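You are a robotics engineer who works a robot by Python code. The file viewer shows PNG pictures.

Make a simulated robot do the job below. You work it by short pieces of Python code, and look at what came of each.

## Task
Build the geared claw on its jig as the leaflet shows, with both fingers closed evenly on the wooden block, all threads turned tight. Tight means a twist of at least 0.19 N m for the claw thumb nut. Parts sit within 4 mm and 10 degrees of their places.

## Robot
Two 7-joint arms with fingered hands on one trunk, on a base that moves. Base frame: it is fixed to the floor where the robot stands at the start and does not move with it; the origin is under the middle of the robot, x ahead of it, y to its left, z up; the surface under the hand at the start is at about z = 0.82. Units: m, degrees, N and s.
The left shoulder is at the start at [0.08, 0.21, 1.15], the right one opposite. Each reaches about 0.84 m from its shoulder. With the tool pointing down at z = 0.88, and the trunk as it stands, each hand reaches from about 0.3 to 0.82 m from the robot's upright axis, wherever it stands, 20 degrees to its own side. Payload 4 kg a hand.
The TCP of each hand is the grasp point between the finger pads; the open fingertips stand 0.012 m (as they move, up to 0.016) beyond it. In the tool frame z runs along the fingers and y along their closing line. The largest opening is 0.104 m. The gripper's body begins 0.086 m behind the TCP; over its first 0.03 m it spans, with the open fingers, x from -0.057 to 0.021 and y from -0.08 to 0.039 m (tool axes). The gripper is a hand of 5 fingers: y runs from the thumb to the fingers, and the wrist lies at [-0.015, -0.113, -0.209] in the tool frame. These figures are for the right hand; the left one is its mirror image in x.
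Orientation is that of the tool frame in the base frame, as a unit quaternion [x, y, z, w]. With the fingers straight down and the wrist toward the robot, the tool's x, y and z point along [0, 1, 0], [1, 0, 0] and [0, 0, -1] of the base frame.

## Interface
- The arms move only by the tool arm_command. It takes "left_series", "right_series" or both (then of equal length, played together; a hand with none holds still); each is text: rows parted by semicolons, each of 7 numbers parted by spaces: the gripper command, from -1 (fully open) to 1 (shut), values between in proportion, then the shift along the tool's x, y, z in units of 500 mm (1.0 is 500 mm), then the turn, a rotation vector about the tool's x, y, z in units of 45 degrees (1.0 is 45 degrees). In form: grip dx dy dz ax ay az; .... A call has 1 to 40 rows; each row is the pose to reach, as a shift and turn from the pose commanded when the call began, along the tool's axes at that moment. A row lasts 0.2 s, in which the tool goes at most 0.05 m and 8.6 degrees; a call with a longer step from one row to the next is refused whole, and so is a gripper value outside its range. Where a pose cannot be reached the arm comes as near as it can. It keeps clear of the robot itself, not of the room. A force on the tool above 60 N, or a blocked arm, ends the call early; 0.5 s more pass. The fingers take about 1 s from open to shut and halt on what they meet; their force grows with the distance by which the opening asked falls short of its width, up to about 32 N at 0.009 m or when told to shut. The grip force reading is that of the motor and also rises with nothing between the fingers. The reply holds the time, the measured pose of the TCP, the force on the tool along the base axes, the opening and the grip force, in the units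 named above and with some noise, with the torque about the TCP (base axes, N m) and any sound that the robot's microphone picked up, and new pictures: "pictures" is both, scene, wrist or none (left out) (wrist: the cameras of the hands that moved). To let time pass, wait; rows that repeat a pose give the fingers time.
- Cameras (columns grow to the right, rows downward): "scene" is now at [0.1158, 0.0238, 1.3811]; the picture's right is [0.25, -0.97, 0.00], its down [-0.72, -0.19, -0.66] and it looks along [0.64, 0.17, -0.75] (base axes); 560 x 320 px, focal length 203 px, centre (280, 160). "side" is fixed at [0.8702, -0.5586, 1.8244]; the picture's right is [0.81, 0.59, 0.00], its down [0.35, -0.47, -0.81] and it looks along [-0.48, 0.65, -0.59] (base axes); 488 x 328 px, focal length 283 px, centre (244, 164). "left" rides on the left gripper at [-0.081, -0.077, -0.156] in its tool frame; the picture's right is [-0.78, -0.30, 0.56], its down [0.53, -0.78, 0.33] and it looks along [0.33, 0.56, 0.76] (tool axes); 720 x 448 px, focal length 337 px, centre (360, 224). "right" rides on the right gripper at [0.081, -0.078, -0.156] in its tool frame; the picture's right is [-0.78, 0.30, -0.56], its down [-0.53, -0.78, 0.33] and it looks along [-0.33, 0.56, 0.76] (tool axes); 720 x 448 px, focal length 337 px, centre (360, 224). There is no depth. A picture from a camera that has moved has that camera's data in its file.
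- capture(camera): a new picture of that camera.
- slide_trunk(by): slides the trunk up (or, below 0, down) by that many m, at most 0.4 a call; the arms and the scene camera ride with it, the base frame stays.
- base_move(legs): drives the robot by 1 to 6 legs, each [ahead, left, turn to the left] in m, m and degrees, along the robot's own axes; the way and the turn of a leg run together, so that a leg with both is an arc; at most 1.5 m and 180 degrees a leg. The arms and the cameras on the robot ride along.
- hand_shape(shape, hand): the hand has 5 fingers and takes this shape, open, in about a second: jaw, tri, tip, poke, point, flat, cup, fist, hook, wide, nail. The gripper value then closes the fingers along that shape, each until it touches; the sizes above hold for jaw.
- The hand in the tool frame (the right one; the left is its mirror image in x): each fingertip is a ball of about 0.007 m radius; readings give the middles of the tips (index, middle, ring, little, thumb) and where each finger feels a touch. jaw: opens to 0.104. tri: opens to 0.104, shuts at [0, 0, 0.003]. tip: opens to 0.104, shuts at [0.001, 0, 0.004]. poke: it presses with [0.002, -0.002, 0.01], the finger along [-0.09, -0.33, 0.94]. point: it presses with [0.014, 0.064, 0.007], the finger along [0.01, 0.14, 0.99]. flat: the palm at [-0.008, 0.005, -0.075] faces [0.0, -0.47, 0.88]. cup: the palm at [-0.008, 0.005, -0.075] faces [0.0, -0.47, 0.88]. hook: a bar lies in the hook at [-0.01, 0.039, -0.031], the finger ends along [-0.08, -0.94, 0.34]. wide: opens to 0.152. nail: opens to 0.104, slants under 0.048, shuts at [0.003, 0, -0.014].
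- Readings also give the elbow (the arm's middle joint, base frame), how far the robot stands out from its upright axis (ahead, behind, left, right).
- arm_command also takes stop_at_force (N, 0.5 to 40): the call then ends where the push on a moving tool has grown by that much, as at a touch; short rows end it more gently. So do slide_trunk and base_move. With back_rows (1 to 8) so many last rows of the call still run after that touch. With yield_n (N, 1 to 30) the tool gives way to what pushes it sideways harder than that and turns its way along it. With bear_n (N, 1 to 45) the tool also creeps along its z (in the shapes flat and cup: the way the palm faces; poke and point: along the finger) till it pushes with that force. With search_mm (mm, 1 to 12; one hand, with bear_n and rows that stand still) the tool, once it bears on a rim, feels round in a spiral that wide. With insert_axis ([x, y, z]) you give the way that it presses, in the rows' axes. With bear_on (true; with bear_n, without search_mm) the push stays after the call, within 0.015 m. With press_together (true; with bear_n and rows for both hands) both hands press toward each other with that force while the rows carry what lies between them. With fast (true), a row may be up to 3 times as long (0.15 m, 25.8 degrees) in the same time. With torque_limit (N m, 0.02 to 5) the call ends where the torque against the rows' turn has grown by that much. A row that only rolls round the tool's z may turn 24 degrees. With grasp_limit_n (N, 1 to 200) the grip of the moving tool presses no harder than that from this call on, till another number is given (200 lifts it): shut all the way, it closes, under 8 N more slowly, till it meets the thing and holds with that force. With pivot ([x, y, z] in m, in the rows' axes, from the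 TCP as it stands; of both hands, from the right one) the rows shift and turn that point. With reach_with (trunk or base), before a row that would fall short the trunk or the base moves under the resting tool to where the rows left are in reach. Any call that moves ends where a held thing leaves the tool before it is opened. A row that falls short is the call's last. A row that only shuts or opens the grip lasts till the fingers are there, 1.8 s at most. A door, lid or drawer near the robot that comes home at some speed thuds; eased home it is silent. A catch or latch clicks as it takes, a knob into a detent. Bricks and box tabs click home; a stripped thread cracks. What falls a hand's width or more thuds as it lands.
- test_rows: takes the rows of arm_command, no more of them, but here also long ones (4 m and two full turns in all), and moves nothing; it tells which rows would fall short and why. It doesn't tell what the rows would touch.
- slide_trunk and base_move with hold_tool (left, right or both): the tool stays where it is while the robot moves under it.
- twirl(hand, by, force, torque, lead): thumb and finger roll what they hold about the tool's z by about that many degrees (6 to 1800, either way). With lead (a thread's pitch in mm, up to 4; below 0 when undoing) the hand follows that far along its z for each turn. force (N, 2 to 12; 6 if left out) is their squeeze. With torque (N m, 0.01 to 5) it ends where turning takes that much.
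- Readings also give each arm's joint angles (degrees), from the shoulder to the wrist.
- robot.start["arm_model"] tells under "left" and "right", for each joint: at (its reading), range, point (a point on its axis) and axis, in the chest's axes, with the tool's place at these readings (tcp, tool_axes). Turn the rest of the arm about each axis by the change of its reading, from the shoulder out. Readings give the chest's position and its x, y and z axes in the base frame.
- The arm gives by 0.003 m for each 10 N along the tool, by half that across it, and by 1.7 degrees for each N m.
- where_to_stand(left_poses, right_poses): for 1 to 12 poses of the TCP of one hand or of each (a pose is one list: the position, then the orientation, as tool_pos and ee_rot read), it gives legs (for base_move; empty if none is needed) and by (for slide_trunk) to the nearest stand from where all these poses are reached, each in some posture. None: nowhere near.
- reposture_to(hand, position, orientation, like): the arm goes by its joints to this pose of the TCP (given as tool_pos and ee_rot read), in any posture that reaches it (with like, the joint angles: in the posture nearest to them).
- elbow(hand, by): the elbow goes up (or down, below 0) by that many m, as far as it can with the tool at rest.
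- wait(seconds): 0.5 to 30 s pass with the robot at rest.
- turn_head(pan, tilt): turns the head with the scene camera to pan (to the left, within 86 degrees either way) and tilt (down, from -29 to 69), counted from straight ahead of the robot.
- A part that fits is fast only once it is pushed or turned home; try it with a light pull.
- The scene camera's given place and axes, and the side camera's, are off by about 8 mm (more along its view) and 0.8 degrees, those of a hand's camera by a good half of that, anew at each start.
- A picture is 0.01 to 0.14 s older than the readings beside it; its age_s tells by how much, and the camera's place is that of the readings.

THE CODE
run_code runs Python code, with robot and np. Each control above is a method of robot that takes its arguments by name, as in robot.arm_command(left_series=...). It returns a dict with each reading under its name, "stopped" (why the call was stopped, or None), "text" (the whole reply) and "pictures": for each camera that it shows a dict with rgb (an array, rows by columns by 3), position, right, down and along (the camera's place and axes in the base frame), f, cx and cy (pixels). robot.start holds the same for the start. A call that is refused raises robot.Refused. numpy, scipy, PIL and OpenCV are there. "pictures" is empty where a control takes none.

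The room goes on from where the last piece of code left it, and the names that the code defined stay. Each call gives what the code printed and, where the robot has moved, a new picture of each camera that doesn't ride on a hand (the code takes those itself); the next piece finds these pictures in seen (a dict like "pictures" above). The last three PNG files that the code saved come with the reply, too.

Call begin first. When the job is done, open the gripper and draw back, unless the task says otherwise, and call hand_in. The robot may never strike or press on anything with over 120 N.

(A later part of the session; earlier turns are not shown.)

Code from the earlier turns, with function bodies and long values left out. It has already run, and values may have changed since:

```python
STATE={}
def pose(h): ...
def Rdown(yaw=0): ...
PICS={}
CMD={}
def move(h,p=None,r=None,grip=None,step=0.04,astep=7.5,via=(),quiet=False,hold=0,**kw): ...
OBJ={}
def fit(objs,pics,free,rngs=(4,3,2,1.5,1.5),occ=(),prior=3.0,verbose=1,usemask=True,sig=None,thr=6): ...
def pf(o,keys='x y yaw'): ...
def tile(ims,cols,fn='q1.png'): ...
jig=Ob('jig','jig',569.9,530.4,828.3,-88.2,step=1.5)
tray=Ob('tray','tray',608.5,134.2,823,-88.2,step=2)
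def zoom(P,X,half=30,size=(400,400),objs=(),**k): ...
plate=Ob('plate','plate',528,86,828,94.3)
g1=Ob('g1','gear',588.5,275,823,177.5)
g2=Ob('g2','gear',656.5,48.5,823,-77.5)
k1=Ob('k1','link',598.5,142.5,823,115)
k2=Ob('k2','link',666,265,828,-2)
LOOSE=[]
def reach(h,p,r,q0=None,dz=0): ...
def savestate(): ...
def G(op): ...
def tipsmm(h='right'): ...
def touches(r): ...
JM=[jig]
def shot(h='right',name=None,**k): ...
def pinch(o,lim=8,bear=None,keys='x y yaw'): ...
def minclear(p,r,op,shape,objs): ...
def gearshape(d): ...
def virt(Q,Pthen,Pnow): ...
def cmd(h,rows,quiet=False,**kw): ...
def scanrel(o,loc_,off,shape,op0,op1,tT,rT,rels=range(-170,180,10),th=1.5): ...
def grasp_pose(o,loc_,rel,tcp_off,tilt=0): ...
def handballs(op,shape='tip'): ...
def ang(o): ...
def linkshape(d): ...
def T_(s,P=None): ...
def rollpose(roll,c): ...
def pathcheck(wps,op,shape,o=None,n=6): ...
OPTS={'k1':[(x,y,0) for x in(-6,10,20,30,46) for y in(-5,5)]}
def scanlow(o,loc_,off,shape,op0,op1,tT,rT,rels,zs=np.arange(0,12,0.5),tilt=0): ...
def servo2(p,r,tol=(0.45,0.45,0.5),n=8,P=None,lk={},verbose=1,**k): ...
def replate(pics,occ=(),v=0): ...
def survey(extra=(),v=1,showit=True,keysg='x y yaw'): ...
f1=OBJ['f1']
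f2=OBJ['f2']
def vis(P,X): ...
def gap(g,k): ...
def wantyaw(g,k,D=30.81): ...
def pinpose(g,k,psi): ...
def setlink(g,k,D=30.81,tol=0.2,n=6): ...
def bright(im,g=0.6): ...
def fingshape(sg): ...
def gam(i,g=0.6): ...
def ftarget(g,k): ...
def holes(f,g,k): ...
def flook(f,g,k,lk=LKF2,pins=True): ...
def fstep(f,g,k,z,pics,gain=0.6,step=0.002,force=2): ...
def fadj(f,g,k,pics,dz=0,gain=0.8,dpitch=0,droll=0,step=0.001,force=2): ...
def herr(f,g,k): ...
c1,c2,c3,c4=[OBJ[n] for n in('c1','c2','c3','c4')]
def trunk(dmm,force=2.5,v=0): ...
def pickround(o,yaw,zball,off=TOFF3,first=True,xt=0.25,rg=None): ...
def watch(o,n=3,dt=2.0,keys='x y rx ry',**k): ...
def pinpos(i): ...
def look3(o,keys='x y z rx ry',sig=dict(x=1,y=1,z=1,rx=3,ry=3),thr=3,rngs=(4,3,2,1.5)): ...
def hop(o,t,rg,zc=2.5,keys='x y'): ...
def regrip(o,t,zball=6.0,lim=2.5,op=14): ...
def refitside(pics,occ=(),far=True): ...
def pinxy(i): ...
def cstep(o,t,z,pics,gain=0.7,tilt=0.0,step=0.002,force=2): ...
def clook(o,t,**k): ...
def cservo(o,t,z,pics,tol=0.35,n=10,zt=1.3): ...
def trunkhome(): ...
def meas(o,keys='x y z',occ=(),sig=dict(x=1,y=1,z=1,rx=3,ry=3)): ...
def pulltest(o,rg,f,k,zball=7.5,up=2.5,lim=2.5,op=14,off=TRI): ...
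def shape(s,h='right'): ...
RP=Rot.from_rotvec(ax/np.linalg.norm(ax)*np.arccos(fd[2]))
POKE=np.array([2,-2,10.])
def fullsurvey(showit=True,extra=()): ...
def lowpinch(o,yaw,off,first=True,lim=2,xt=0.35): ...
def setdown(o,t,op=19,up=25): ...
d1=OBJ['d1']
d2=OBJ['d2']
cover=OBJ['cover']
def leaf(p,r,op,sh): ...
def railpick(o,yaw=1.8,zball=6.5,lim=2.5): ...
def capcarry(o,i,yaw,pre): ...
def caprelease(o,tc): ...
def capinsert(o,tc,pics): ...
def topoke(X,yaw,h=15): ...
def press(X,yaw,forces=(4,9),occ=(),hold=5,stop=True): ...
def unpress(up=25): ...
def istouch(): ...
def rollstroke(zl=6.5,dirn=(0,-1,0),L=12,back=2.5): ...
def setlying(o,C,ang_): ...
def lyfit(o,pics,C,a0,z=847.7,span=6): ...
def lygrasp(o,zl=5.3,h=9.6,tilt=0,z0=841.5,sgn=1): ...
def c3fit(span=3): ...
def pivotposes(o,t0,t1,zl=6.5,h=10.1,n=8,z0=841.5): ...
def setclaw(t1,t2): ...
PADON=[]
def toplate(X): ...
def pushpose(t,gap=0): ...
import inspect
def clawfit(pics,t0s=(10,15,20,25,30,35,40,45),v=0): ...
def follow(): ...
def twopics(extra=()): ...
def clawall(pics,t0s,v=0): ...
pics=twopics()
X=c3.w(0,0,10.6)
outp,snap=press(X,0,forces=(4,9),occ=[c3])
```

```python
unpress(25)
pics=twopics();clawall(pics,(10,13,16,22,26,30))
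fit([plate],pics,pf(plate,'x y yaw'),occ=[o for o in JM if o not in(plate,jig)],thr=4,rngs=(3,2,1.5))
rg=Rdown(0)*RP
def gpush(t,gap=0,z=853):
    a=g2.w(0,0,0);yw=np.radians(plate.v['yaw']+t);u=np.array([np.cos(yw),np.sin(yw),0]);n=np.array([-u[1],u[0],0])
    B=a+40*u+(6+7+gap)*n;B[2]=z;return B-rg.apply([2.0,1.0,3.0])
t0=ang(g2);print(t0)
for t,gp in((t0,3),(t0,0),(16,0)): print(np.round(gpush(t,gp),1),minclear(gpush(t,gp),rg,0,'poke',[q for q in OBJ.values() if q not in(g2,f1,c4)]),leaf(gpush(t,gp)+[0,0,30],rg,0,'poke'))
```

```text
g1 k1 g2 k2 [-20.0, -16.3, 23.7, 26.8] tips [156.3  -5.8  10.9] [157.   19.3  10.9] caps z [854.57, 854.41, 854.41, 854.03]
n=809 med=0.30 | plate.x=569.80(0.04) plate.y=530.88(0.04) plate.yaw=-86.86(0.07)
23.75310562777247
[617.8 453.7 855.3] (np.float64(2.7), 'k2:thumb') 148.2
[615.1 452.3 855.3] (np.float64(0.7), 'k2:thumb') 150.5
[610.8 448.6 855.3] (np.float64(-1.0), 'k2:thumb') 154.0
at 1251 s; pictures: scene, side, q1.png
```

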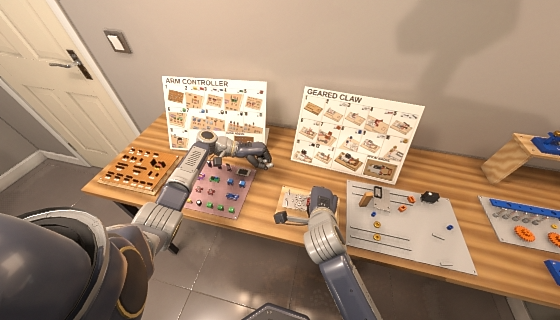

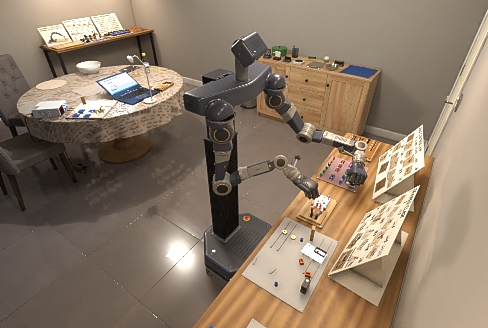

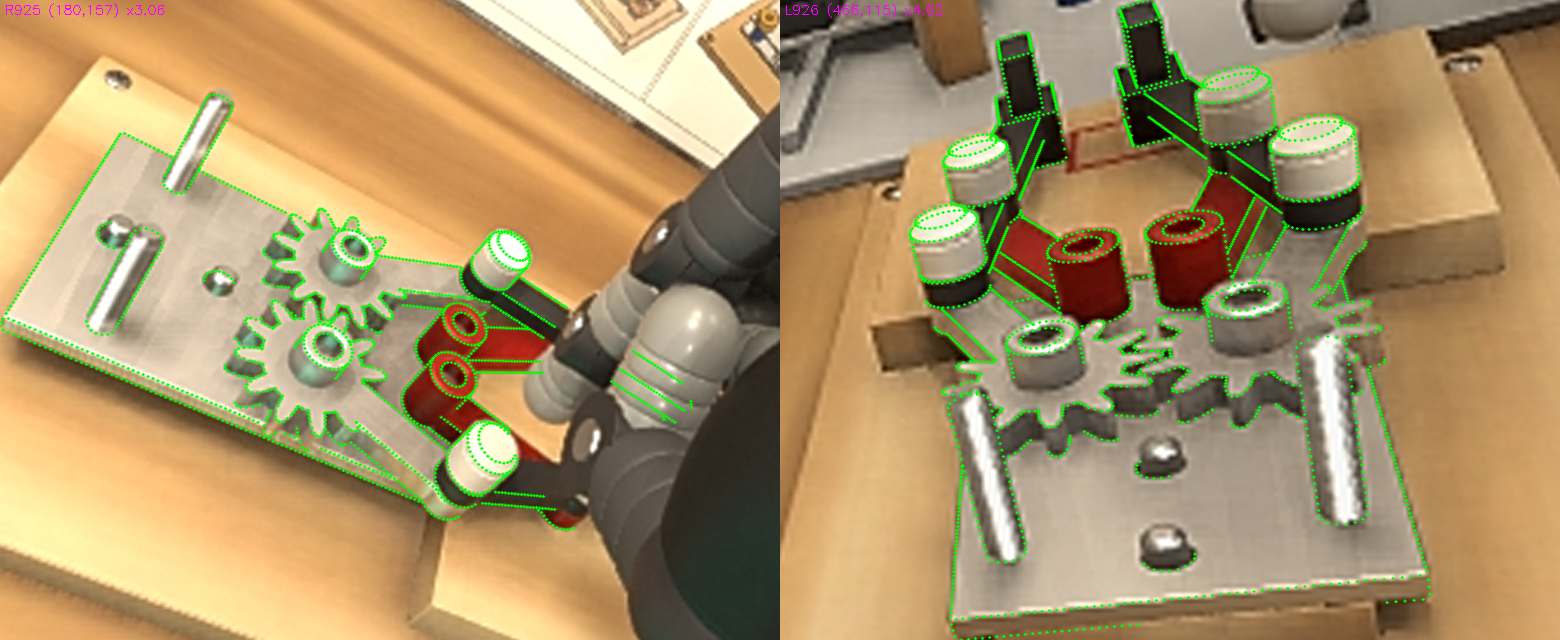

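```python
lk=dict(occ=[q for q in JM if q not in(jig,plate)],marks=[jig,tray,plate])
p=gpush(t0,3.5)
move('right',(p+[0,0,34])/1000,rg,step=0.015,hold=1,quiet=True)
P=servo2(p+[0,0,22],rg,tol=(0.8,0.8,1.5),lk=lk,step=0.004);print(tipsmm())
r=move('right',CMD['right'][0]-[0,0,0.022],step=0.003,stop_at_force=2.5,hold=1,quiet=True);print(r.get('stopped'),touches(r))
P=shot(verbose=0,**lk);print(np.round(P['vp']*1000-p,2),tipsmm())
b=P['vp']*1000-CMD['right'][0]*1000
for t in (t0,20,16):
    p=gpush(t);r=move('right',(p-b)/1000,CMD['right'][1],step=0.002,stop_at_force=3,hold=1,quiet=True);print(t,r['right_force'],touches(r),r.get('stopped'),tipsmm())
    if r.get('stopped'): break
move('right',(gpush(16,3)-b)/1000,CMD['right'][1],step=0.002,quiet=True)
move('right',CMD['right'][0]+[0,0,0.035],step=0.006,hold=1,quiet=True)
pics=twopics();clawall(pics,(10,13,16,19,22,26))
```

```text
servo2 2 err [-0.23  0.24 -0.41] [-0.16  0.11  0.04] F [-0.3, -0.1, 0.5]
[[2.7, 0.3, 3.0], [-8.9, -3.8, -47.1], [5.5, -3.8, -40.7]]
None []
[-0.71 -0.08 -0.96] [[2.7, 0.3, 3.0], [-8.9, -3.8, -47.1], [5.5, -3.8, -40.7]]
23.75310562777247 [0.5, -0.3, -0.2] [] None [[2.7, 0.3, 3.0], [-8.9, -3.8, -47.1], [5.5, -3.8, -40.7]]
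20 [0.3, -0.5, 0.9] [] None [[2.7, 0.3, 3.0], [-8.9, -3.8, -47.1], [5.5, -3.8, -40.7]]
16 [0.2, -0.3, -1.0] [] None [[2.7, 0.3, 3.0], [-8.9, -3.8, -47.1], [5.5, -3.8, -40.7]]
g1 k1 g2 k2 [-18.8, -16.3, 16.0, 19.7] tips [156.5  -6.   10.8] [159.   15.4  10.9] caps z [854.37, 854.52, 854.44, 854.01]
at 1261 s; pictures: scene, side, q1.png
```

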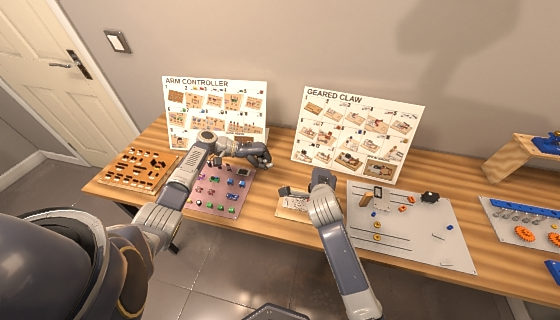

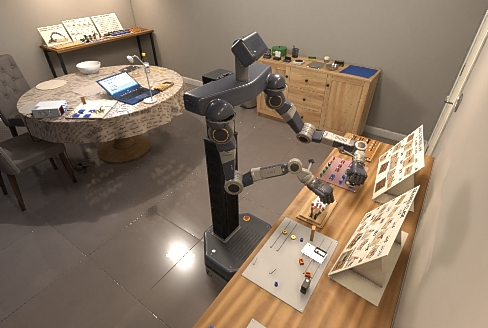

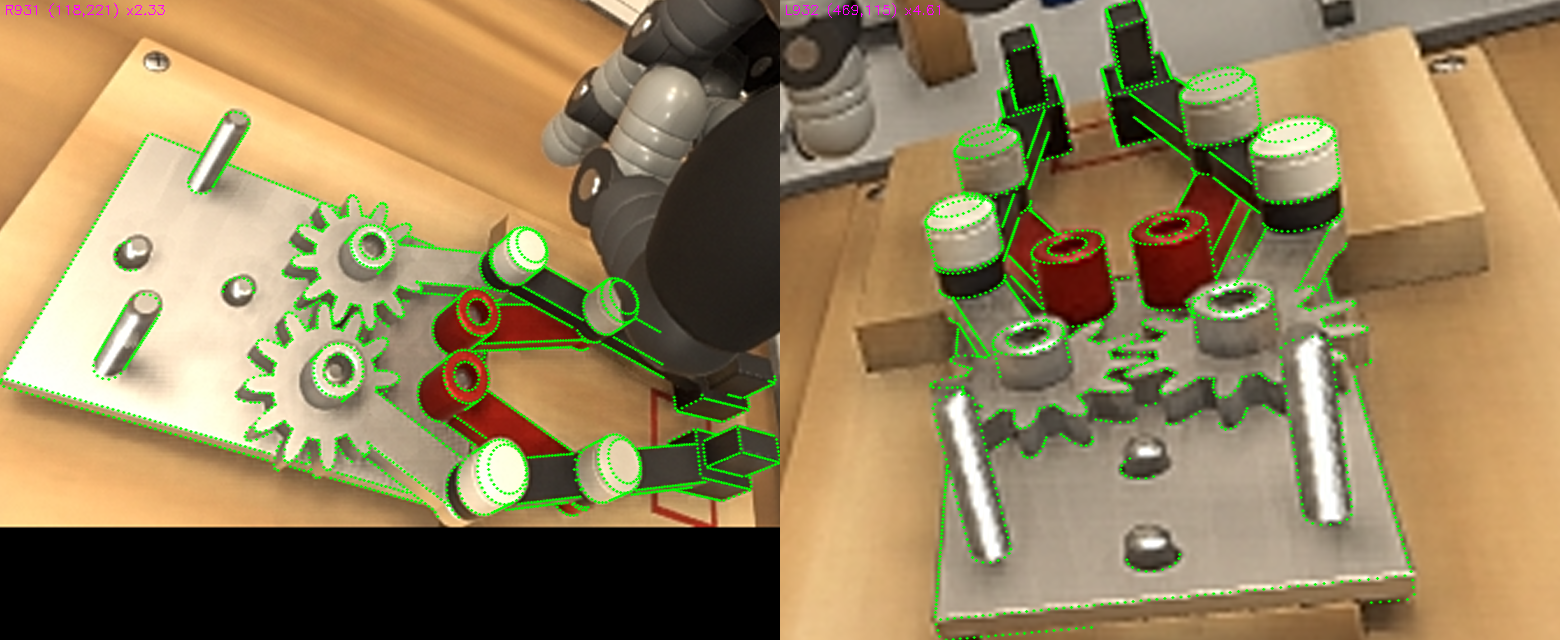

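```python
X=c4.w(0,0,10.6);topoke(X,0)
print(tipsmm())
outp,snap=press(X,0,forces=(4,9,11),occ=[c4])
print(snap)
unpress(25)
move('right',CMD['right'][0]+[-0.02,-0.05,0.01],step=0.02,hold=1,quiet=True)
pics=twopics();clawall(pics,(10,13,16,19,22,26))
```

```text
[[2.7, 0.3, 3.0], [-8.9, -3.8, -47.1], [5.5, -3.8, -40.7]]
servo2 4 err [0.4  0.57 0.18] [ 0.27 -0.07  0.14] F [-0.3, -0.5, 0.1]
R t=1267 p=[0.5988 0.4434 0.8732] yaw=-0.8 z=[ 0.33   0.097 -0.939] F=[-0.4, 0.7, 0.9] T=[0.04, -0.01, 0.02] op=0.0001 gf=0.0 STOP: stopped in row 6 (right hand): the force on the tool changed by as much as was asked; the commanded pose now lies on the row's line, as far along as the tool got
F 4 -> [1.2, 0.1, 4.6] [0.2, 0.3, 3.42] tip [ 0.03  0.36 -2.46] ['right_touch: [[0.0019, 0.0002, 0.0077], -, -, -, -]']
  >> heard: snap
F 9 -> [-1.1, 0.4, 8.7] [0.37, -0.18, 7.4] tip [ 0.94  0.53 -2.97] ['right_touch: [[0.0016, -0.0007, 0.0079], -, -, -, -]', 'heard: snap']
True
g1 k1 g2 k2 [-18.6, -16.3, 16.0, 19.2] tips [156.6  -6.1  10.8] [158.8  15.   10.9] caps z [854.32, 854.47, 854.42, 854.44]
at 1273 s; pictures: scene, side, q1.png
```

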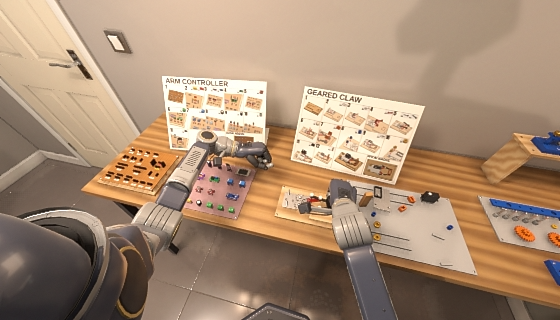

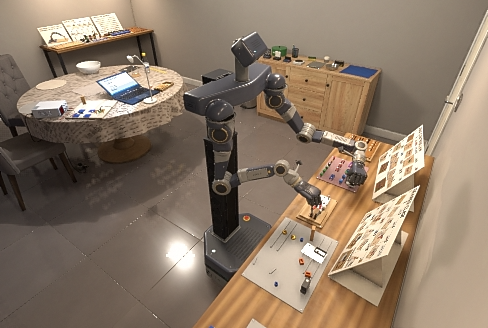

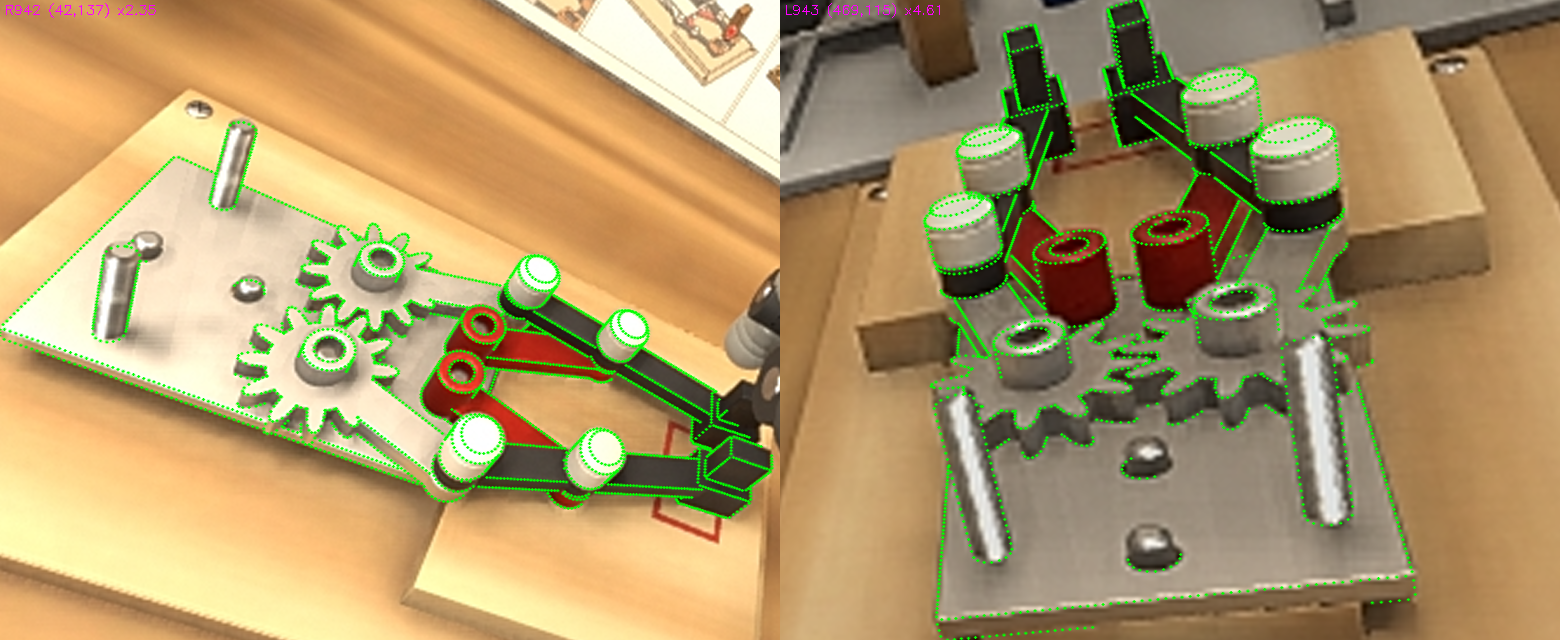

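```python
rg=Rdown(0)*RP
def armpush(o,t,opening,gap=0,z=861.5,rad=6):
    """TCP pose with the index ball behind the pin of arm o at angle t (unsigned)"""
    s=-1 if o in(g1,k1) else 1
    a=o.w(0,0,0);yw=np.radians(plate.v['yaw']+s*t);u=np.array([np.cos(yw),np.sin(yw),0]);n=np.array([-u[1],u[0],0])*s*(-1 if opening else 1)
    B=a+40*u+(rad+7+gap)*n;B[2]=z;return B-rg.apply([2.3,0.6,3.0])
def pusharm(o,t1,opening,z=861.5,gap=3,up=30):
    lk=dict(occ=[q for q in JM if q not in(jig,plate)],marks=[jig,tray,plate])
    t0=abs(ang(o));p=armpush(o,t0,opening,gap,z)
    move('right',(p+[0,0,up])/1000,rg,step=0.015,hold=1,quiet=True)
    P=servo2(p+[0,0,16],rg,tol=(0.8,0.8,1.5),lk=lk,step=0.004);print(tipsmm())
    r=move('right',CMD['right'][0]-[0,0,0.016],step=0.003,stop_at_force=2.5,hold=1,quiet=True);print(r.get('stopped'),touches(r))
    P=shot(verbose=0,**lk);print(np.round(P['vp']*1000-p,2))
    if r.get('stopped') or touches(r): return
    b=P['vp']*1000-CMD['right'][0]*1000
    for t in np.linspace(t0,t1,int(abs(t1-t0)/5)+2):
        r=move('right',(armpush(o,t,opening,0,z)-b)/1000,CMD['right'][1],step=0.002,stop_at_force=3,hold=0,quiet=True);print(round(t),r['right_force'],touches(r),r.get('stopped'))
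        if r.get('stopped'): break
    move('right',(armpush(o,t,opening,2.5,z)-b)/1000,CMD['right'][1],step=0.002,quiet=True)
    move('right',CMD['right'][0]+[0,0,up/1000],step=0.006,hold=1,quiet=True)
print(np.round(toplate(armpush(k1,16.3,True,3)+rg.apply([2.3,0.6,3.0])),1),np.round(toplate(c2.w(0,0,0)),1))
pusharm(k1,44,True,gap=2.5)
setclaw(41,34)
pics=twopics();clawall(pics,(26,30,34,38,42,46))
```

```text
[120.4  -3.7  24. ] [115.7  21.1  17. ]
servo2 1 err [-0.53 -0.06 -0.09] [-0.37  0.34  0.11] F [-0.6, 0.3, -0.5]
[[1.7, -1.3, 2.6], [-8.9, -3.8, -47.1], [5.5, -3.8, -40.7]]
None []
[1.   0.1  1.11]
16 [0.9, -0.1, -0.2] [] None
21 [0.2, -0.2, 0.8] [] None
26 [0.0, -0.7, 0.5] ['right_touch: [[0.0042, -0.0064, -0.0011], -, -, -, -]'] None
30 [-0.5, -0.2, -0.5] [] None
35 [-0.3, -0.1, -0.4] [] None
39 [-0.3, 0.2, -0.3] [] None
44 [-0.1, 0.4, 0.4] [] None
g1 k1 g2 k2 [-39.6, -42.8, 28.7, 27.4] tips [150.6 -31.   10.8] [155.3  12.3  10.7] caps z [854.22, 854.46, 854.33, 854.37]
at 1284 s; pictures: scene, side, q1.png
```

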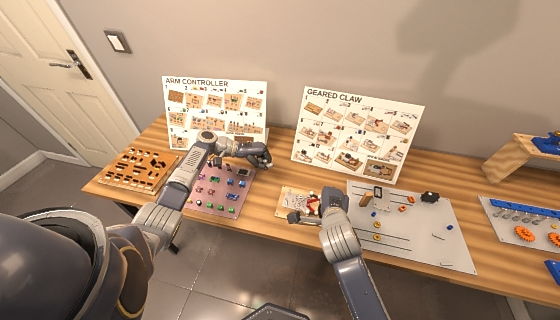

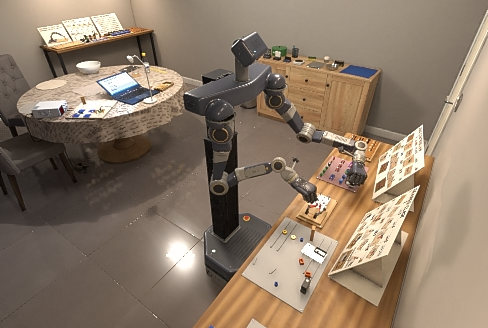

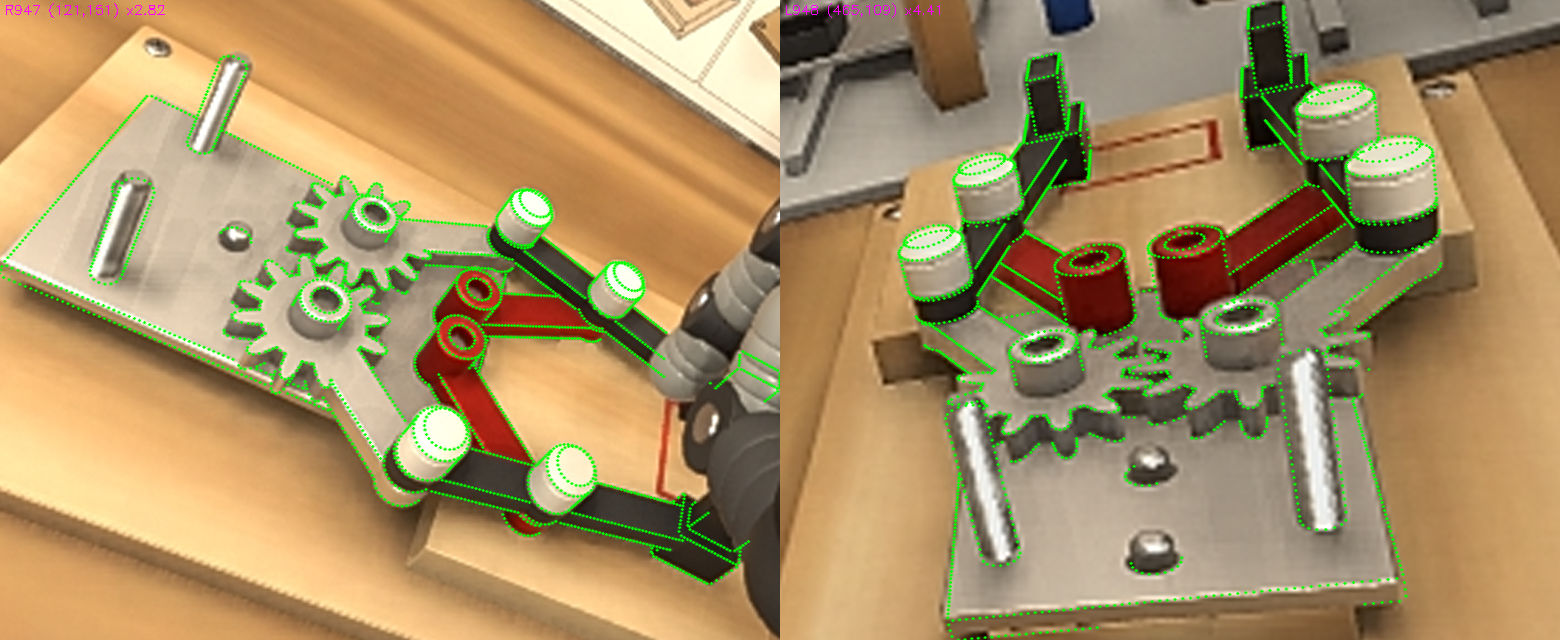

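```python
def platefit(pics,v=1): return fit([plate],pics,pf(plate,'x y yaw'),occ=[o for o in JM if o not in(plate,jig)],thr=4,rngs=(3,2,1.5),verbose=v)
platefit(pics)
pusharm(k2,41,True,gap=2.5)
setclaw(38,38)
move('right',CMD['right'][0]+[-0.02,-0.04,0.01],step=0.02,hold=1,quiet=True)
pics=twopics();platefit(pics);clawall(pics,(30,34,38,42,46))
savestate()
```

```text
n=766 med=0.31 | plate.x=570.35(0.04) plate.y=530.83(0.04) plate.yaw=-89.07(0.08)
servo2 1 err [ 0.53 -0.47  0.23] [-0.33  0.28  0.12] F [0.2, -0.6, -0.2]
[[1.4, 0.9, 2.6], [-8.9, -3.8, -47.1], [5.5, -3.8, -40.7]]
None []
[-1.45 -0.36  0.54]
30 [0.5, 0.3, 0.2] [] None
33 [-0.2, -0.3, -0.1] [] None
37 [0.5, 0.8, 0.3] [] None
41 [0.2, -0.2, 0.5] [] None
n=794 med=0.29 | plate.x=570.37(0.03) plate.y=530.79(0.03) plate.yaw=-89.12(0.07)
g1 k1 g2 k2 [-37.7, -39.5, 40.8, 42.3] tips [151.7 -25.6  10.8] [149.5  24.5  10.7] caps z [854.38, 854.4, 854.34, 854.4]
at 1293 s; pictures: scene, side, q1.png
```

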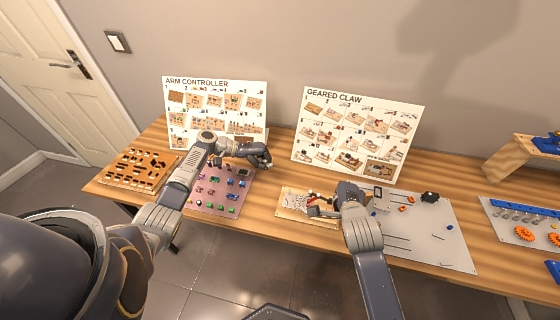

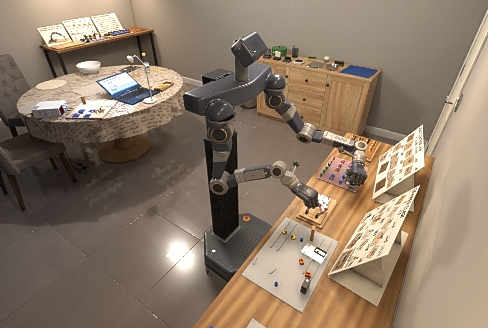

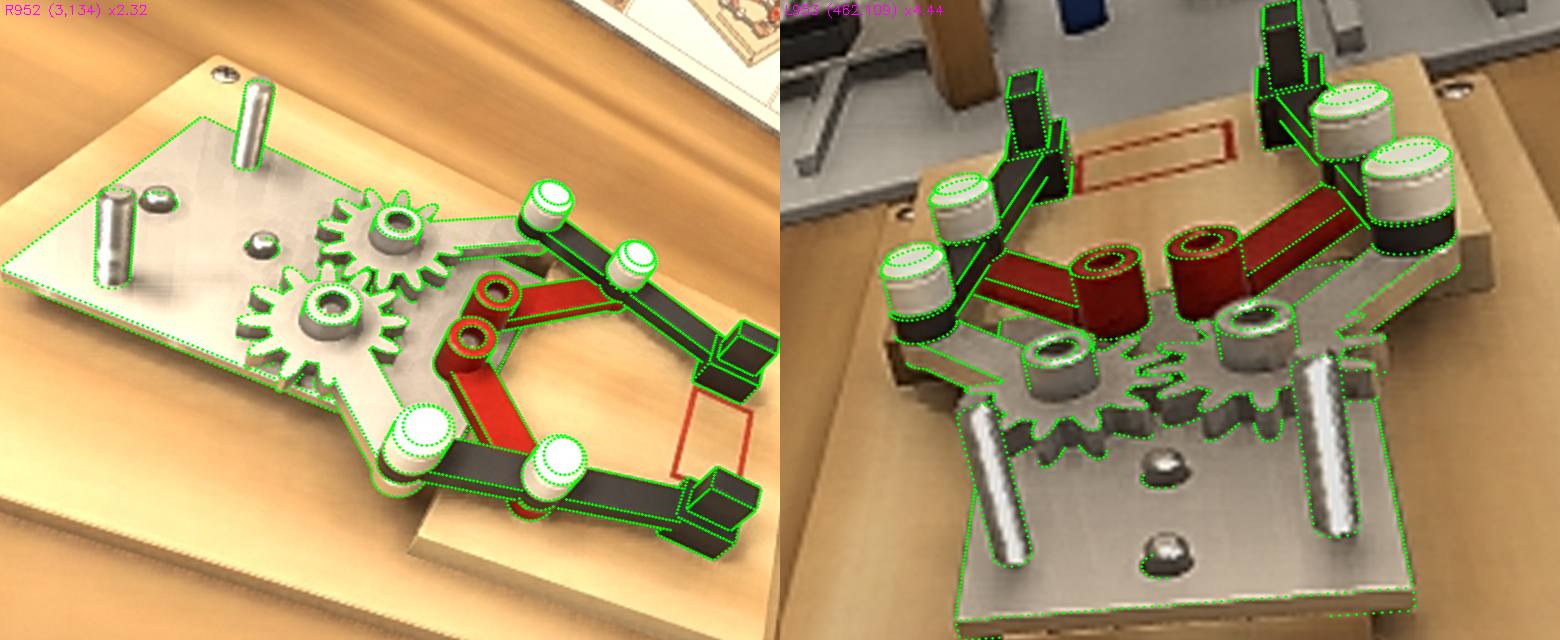

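```python
import os
print(sorted(os.listdir('.'))[:100])
print([k for k in PICS][:45])
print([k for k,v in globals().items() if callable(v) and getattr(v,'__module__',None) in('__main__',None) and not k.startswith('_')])
print(OPTS.keys(),LOOSE and [o.name for o in LOOSE], PADON)
```

```text
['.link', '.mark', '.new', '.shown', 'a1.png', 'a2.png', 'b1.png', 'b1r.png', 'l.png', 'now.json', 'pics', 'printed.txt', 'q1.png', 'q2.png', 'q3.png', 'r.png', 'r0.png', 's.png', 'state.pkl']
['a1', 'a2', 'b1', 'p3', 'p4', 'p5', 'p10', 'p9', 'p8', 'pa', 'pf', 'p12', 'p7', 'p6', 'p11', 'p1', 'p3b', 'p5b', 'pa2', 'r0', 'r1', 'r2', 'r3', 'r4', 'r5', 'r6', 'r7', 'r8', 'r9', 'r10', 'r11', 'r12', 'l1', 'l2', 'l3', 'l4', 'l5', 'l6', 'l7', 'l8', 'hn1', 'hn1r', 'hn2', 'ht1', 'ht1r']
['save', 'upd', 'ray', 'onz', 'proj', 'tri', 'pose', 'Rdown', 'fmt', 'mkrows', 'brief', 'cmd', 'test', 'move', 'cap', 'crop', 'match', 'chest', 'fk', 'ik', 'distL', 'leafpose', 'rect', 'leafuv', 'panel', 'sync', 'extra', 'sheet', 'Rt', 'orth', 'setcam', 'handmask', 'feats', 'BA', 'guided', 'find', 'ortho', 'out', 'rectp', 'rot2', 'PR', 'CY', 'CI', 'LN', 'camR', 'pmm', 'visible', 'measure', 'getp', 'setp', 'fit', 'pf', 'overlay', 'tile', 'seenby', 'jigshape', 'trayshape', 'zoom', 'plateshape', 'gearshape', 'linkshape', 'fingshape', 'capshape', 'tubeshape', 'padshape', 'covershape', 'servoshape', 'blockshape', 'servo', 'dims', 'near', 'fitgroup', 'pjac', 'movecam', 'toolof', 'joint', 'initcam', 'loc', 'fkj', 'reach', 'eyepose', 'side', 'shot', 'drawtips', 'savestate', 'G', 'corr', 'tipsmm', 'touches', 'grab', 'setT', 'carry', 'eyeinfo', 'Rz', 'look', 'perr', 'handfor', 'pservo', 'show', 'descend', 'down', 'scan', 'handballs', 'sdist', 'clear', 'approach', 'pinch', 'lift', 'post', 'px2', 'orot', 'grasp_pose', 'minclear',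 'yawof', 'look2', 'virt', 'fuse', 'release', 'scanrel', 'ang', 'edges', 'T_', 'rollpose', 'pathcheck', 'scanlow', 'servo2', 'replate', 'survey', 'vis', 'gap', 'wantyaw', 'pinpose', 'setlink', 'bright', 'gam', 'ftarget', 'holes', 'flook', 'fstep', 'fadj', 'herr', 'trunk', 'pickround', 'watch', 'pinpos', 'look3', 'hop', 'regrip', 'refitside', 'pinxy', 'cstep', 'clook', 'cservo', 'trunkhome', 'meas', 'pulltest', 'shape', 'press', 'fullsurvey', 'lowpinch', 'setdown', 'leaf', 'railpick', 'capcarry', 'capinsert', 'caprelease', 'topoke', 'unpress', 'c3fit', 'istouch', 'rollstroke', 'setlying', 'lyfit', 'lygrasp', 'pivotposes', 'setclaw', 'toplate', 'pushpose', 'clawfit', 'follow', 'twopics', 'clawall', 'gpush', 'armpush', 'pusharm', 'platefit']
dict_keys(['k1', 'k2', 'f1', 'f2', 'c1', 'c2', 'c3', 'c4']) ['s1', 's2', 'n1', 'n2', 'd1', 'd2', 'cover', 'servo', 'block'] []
at 1293 s; pictures: none, as the robot has not moved
```

```python
from PIL import Image
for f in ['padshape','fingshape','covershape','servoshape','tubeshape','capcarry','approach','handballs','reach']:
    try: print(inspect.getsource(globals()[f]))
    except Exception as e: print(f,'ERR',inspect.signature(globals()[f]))
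ims=[Image.fromarray(PICS[k]['rgb']) for k in('p7','p8','p9','p10','p11','p12')]
W=Image.new('RGB',(1440,1344))
for i,im in enumerate(ims): W.paste(im,((i%2)*720,(i//2)*448))
W.save('q1.png')
```

```text
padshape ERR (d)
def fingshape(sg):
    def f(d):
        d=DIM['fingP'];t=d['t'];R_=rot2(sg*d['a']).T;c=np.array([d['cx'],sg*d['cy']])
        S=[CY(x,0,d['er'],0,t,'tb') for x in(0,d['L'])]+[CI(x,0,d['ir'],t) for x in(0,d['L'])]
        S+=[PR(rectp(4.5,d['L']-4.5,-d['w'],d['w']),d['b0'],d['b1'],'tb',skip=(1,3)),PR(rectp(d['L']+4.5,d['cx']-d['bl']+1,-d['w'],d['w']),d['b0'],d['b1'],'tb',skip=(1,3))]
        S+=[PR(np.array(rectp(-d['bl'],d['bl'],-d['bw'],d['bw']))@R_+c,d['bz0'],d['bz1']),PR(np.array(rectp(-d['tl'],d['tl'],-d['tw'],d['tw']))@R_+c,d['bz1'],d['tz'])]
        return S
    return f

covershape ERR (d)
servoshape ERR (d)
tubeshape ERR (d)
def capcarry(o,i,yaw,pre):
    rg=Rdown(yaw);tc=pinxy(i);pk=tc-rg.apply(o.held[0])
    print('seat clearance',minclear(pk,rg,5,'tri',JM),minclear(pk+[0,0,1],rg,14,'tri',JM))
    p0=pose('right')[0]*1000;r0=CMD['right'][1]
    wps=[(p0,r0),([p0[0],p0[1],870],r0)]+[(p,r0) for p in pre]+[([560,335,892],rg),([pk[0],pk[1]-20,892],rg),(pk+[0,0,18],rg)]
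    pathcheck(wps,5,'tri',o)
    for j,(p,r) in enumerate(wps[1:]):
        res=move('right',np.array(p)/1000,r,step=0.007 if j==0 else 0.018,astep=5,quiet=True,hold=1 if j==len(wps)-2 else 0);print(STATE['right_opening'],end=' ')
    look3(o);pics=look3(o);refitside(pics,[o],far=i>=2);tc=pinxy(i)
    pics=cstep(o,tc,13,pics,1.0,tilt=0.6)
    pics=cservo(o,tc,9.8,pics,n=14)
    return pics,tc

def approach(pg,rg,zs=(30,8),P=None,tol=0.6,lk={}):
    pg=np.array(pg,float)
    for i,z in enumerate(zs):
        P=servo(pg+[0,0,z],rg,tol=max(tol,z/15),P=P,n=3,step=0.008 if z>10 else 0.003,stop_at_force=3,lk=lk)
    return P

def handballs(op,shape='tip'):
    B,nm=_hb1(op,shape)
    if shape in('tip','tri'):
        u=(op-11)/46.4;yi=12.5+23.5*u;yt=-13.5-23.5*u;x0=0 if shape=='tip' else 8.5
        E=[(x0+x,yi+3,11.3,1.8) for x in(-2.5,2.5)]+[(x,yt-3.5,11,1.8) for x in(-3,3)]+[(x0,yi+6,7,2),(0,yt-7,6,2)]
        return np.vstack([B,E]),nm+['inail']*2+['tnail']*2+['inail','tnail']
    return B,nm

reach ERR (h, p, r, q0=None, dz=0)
at 1293 s; pictures: q1.png
```

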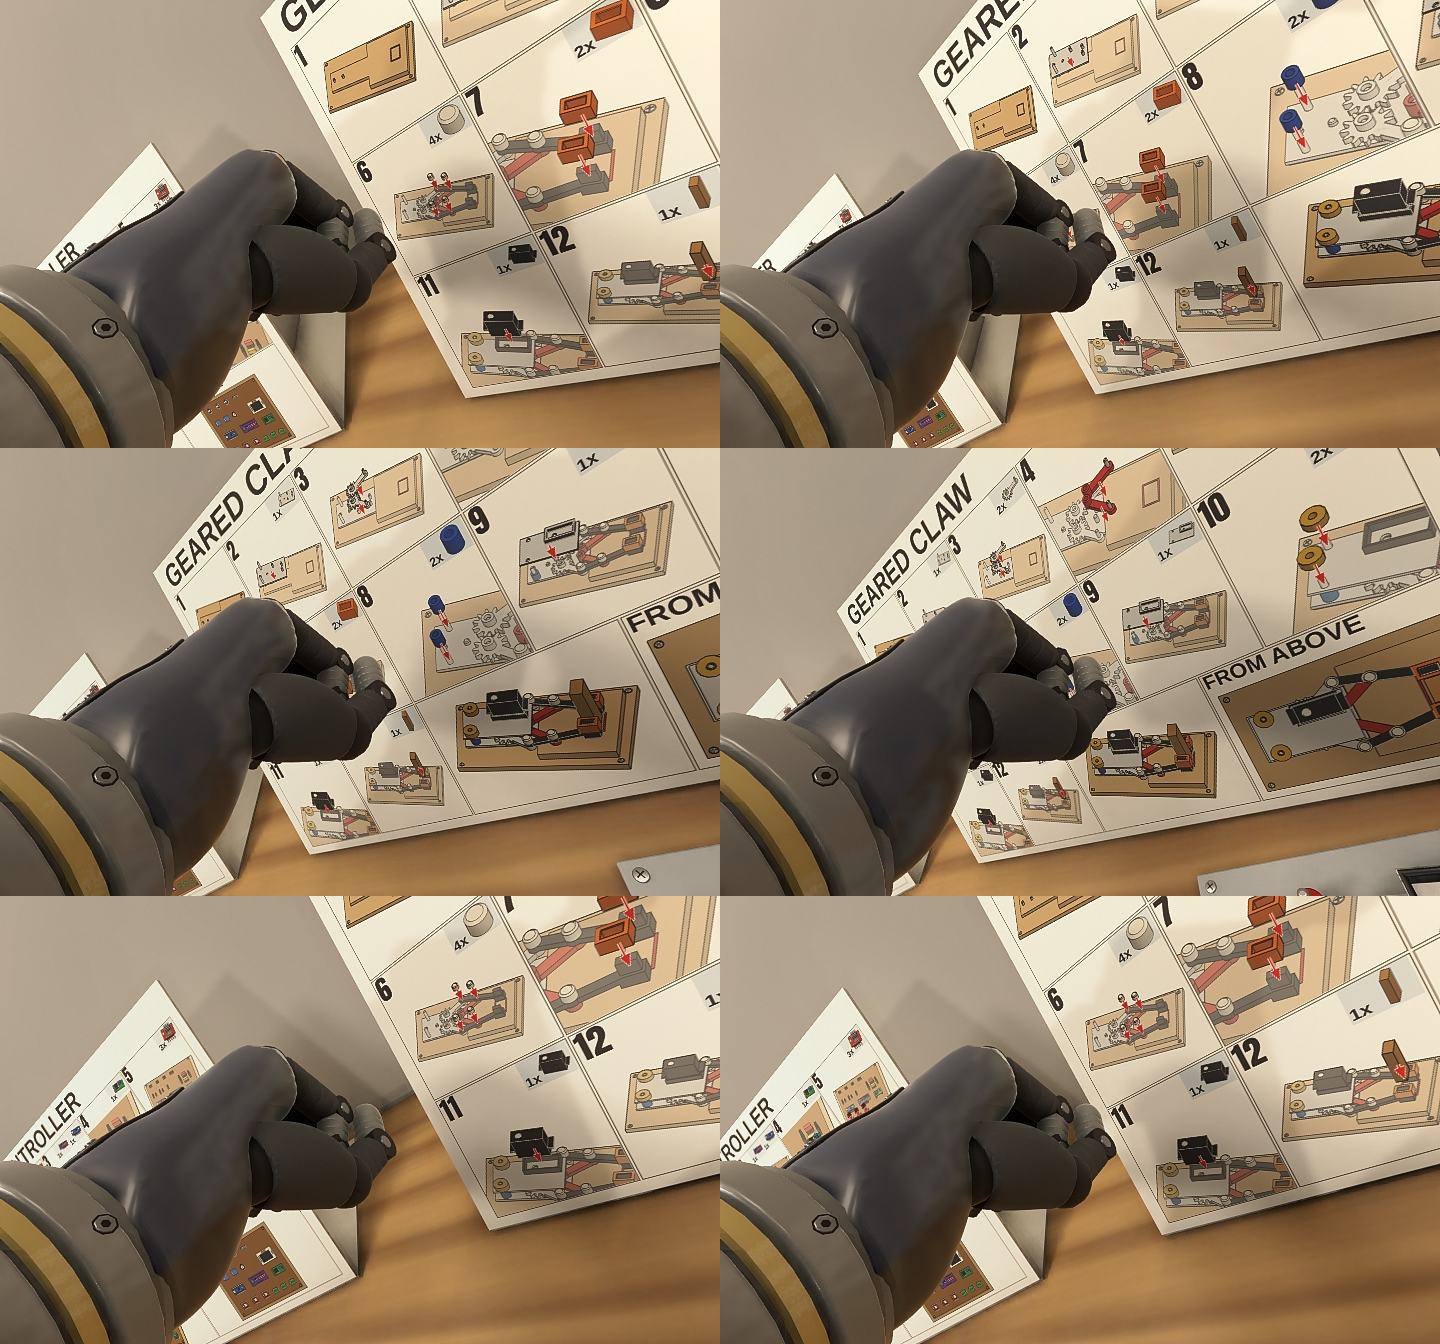

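```python
print(np.round(pose('right')[0]*1000))
move('right',[0.55,0.36,0.925],Rdown(10),step=0.02,hold=0,quiet=True)
r=shape('tri');print(tipsmm())
r=move('right',grip=G(24),hold=2,quiet=True);print(tipsmm(),STATE['right_opening'])
TRIF=np.array([0.0,0.3,3.6])
for o,rels in((d1,(90,-90)),(d2,(90,-90))):
    for rel in rels:
        rg=Rdown(o.v['yaw']+rel);pg=o.w(0,0,9.8)-rg.apply(TRIF)
        print(o.name,round(o.v['yaw']+rel),minclear(pg,rg,22,'tri',[q for q in OBJ.values() if q not in(o,tray)]),minclear(pg,rg,22,'tri',[tray]),leaf(pg,rg,22,'tri'),leaf(pg+[0,0,50],rg,22,'tri'),reach('right',pg/1000,rg))
OPTS['d1']=OPTS['d2']=[(x,y,0) for x in(-11,0,11) for y in(-7.5,0,7.5)]
B,nm=handballs(15,'tri');print([(n,np.round(b,1).tolist()) for n,b in zip(nm,B) if b[2]>-5])
```

```text
[572. 371. 903.]
[[8.5, 58.3, 2.7], [-9.1, 52.3, 4.0], [0.4, -56.5, 2.2]]
[[9.2, 19.3, 3.8], [-9.0, 19.3, 3.9], [0.0, -20.5, 2.9]] 0.0234
d1 42 (np.float64(10.3), 'cover:index') (np.float64(0.4), 'tray:middle') 70.2 95.3 38
d1 -138 (np.float64(17.8), 'cover:thumb') (np.float64(0.8), 'tray:inail') 43.2 68.3 13
d2 109 (np.float64(-2.1), 'servo:thumb') (np.float64(-4.1), 'tray:inail') 35.3 60.4 -1
d2 -71 (np.float64(-4.6), 'servo:middle') (np.float64(0.7), 'tray:inail') 31.8 57.0 48
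[('index', [8.5, 14.5, 3.6, 6.8]), ('index', [8.5, 17.8, 0.9, 6.8]), ('index', [8.5, 21.1, -1.9, 6.9]), ('index', [8.6, 24.4, -4.7, 7.0]), ('thumb', [0.0, -15.5, 3.3, 7.7]), ('thumb', [0.1, -17.6, -1.1, 8.0]), ('middle', [-8.5, 14.5, 3.6, 6.8]), ('middle', [-8.5, 17.8, 0.9, 6.8]), ('middle', [-8.5, 21.1, -1.9, 6.9]), ('middle', [-8.6, 24.4, -4.7, 7.0]), ('inail', [6.0, 17.5, 11.3, 1.8]), ('inail', [11.0, 17.5, 11.3, 1.8]), ('tnail', [-3.0, -19.0, 11.0, 1.8]), ('tnail', [3.0, -19.0, 11.0, 1.8]), ('inail', [8.5, 20.5, 7.0, 2.0]), ('tnail', [0.0, -22.5, 6.0, 2.0])]
at 1297 s; pictures: scene, side
```

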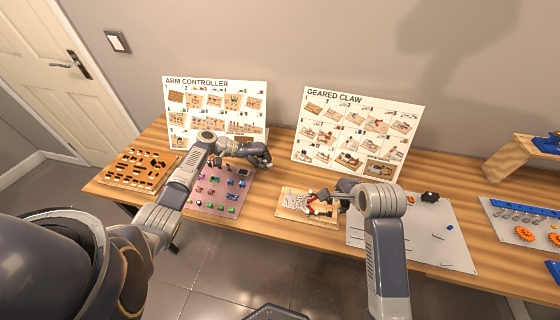

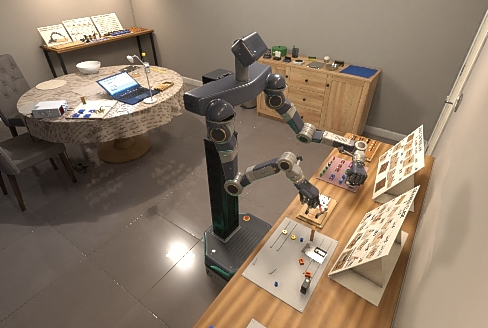

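```python
o=d1
rg=Rdown(o.v['yaw']+90);pg=o.w(0,0,9.9)-rg.apply(TRIF)
wps=[(pose('right')[0]*1000,CMD['right'][1]),([545,260,925],Rdown(20)),([570,160,915],Rdown(35)),(pg+[0,0,45],rg),(pg+[0,0,22],rg)]
pathcheck(wps,23,'tri')
for j,(p,r_) in enumerate(wps[1:]): move('right',np.array(p)/1000,r_,step=0.025 if j<3 else 0.01,quiet=True,hold=1 if j==3 else 0)
P=servo2(pg+[0,0,20],rg,tol=(1,1,1.5),lk=dict(occ=[o]),step=0.006)
fit([o],[P],pf(o,'x y yaw'),thr=3,rngs=(3,2,1.5),occ=[q for q in LOOSE if q is not o])
tile([zoom(P,o.w(0,0,7),25,(700,640),objs=[o]),zoom(P,o.w(0,0,7),90,(700,640),objs=[o,cover,d2])],2)
```

```text
[545 260 925] 20 hand (np.float64(44.1), 'f2:inail') part (99, '')
[570 160 915] 35 hand (np.float64(46.4), 'block:middle') part (99, '')
[647. 131. 884.] 42 hand (np.float64(33.8), 'd1:inail') part (99, '')
[647. 131. 861.] 42 hand (np.float64(13.7), 'd1:index') part (99, '')
servo2 2 err [-0.17 -0.16  0.87] [ 0.05  0.12 -0.01] F [0.3, 0.4, -0.1]
n=157 med=0.15 | d1.x=647.62(0.08) d1.y=131.04(0.07) d1.yaw=-47.79(0.50)
at 1305 s; pictures: scene, side, q1.png
```

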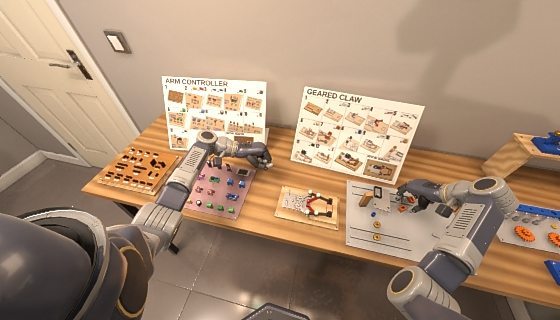

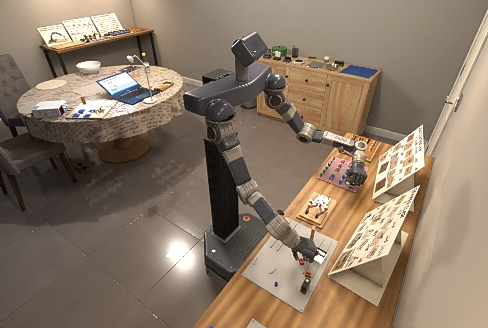

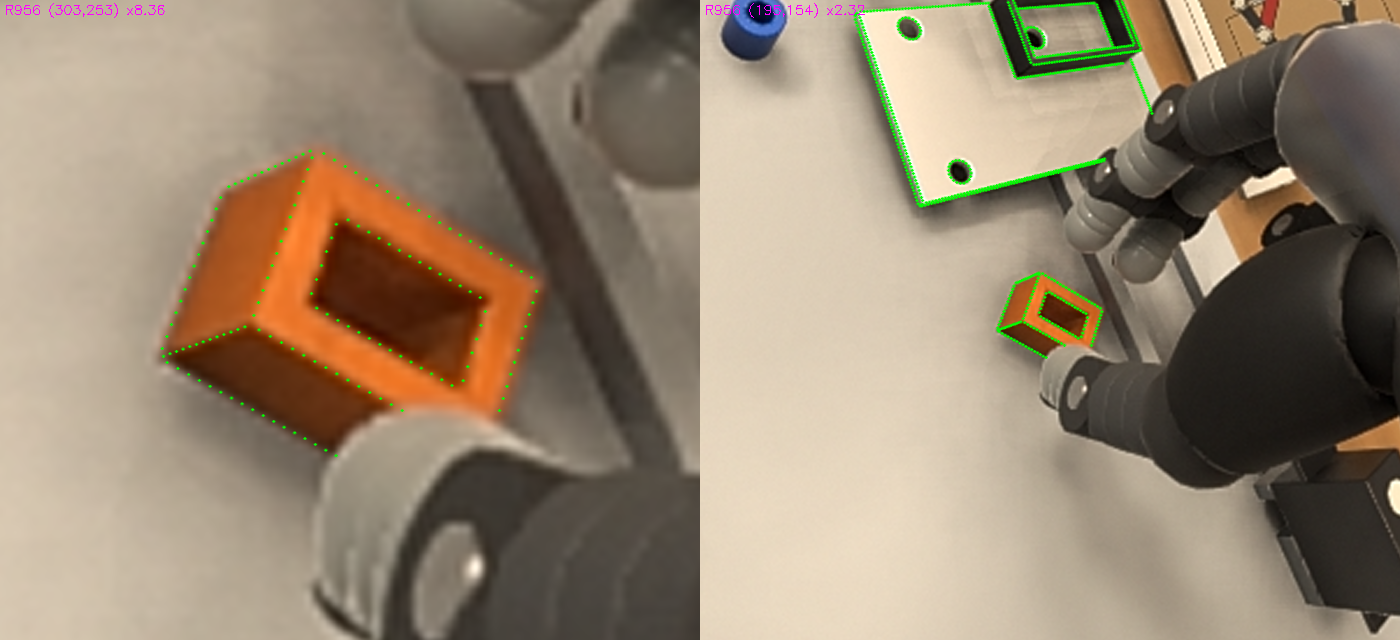

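```python
def flatpick(o,rel,zball,off,lim=4,op=20,hi=16,loc_=(0,0),keys='x y yaw',shp='tri'):
    rg=Rdown(o.v['yaw']+rel);pg=o.w(*loc_,zball)-rg.apply(off)
    move('right',grip=G(op),hold=1,quiet=True)
    print('clear',minclear(pg,rg,op,shp,[q for q in OBJ.values() if q is not o]))
    P=servo2(pg+[0,0,hi],rg,tol=(0.5,0.5,1.5),lk=dict(occ=[o]),step=0.003)
    d=pg[2]-P['vp'][2]*1000;trunk(d,2.5,1)
    P=shot(occ=[o],verbose=0);print('before pinch',np.round(P['vr'].inv().apply(o.w(*loc_,zball)-P['vp']*1000),2),touches(robot.wait(seconds=0.5)))
    P=pinch(o,lim,keys=keys)
    trunk(4,None)
    P=watch(o,1,0.6,keys='x y z yaw rx ry');print(touches(robot.wait(seconds=0.5)))
    return P,d+4
P,d=flatpick(d1,90,10.0,TRIF)
tile([zoom(P,o.w(0,0,7),25,(700,640),objs=[o],usemask=True)],1)
```

```text
clear (np.float64(1.0), 'tray:inail')
servo2 3 err [-0.    0.49 -0.06] [-0.46  0.08  0.2 ] F [0.0, -0.8, -0.2]
['stopped: the force on the tool changed by as much as was asked; the commanded pose is now the measured one'] F [0.0, -0.4, 0.5]
before pinch [-0.26  0.51  5.96] ['right_touch: [-, [-0.0134, 0.022, 0.009], -, -, -]']
R t=1311 p=[0.6469 0.1323 0.8416] yaw=42.4 z=[ 0.006 -0.007 -1.   ] F=[-0.6, 0.5, -0.5] T=[-0.04, 0.01, -0.01] op=0.0113 gf=3.7
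[[8.7, 12.1, 3.7], [-9.5, 11.5, 3.6], [0.4, -13.3, 3.4]] ['right_touch: [[0.0087, 0.0081, 0.0036], [-0.0077, 0.0075, 0.0038], -, -, [0.0003, -0.0083, 0.0035]]']
loc R962: edges 2096 (0.25) pts 354 (0.19) tool=[647.47 131.1  841.93] sd=[0.02 0.03 0.05] | -meas [ 0.6 -1.2  0.3] [0.05 0.04 0.05] | -cmd [ 0.9 -1.1  0.4] [0.05 0.04 0.05]
n=127 med=0.14 | d1.x=648.24(0.09) d1.y=131.42(0.08) d1.yaw=-52.50(0.56)
in hand [-0.16  0.79 16.31] x-axis angle -175.10 tilt [-0.44 -0.02]
0.0118 3.4 in hand [ 0.09  0.54 16.17] x-axis angle -174.79 tilt [-1.2   1.72]
['right_touch: [[0.0084, 0.0083, 0.0035], [-0.0083, 0.0077, 0.0038], -, -, [0.0006, -0.0071, 0.0029]]']
at 1312 s; pictures: scene, side, q1.png
```

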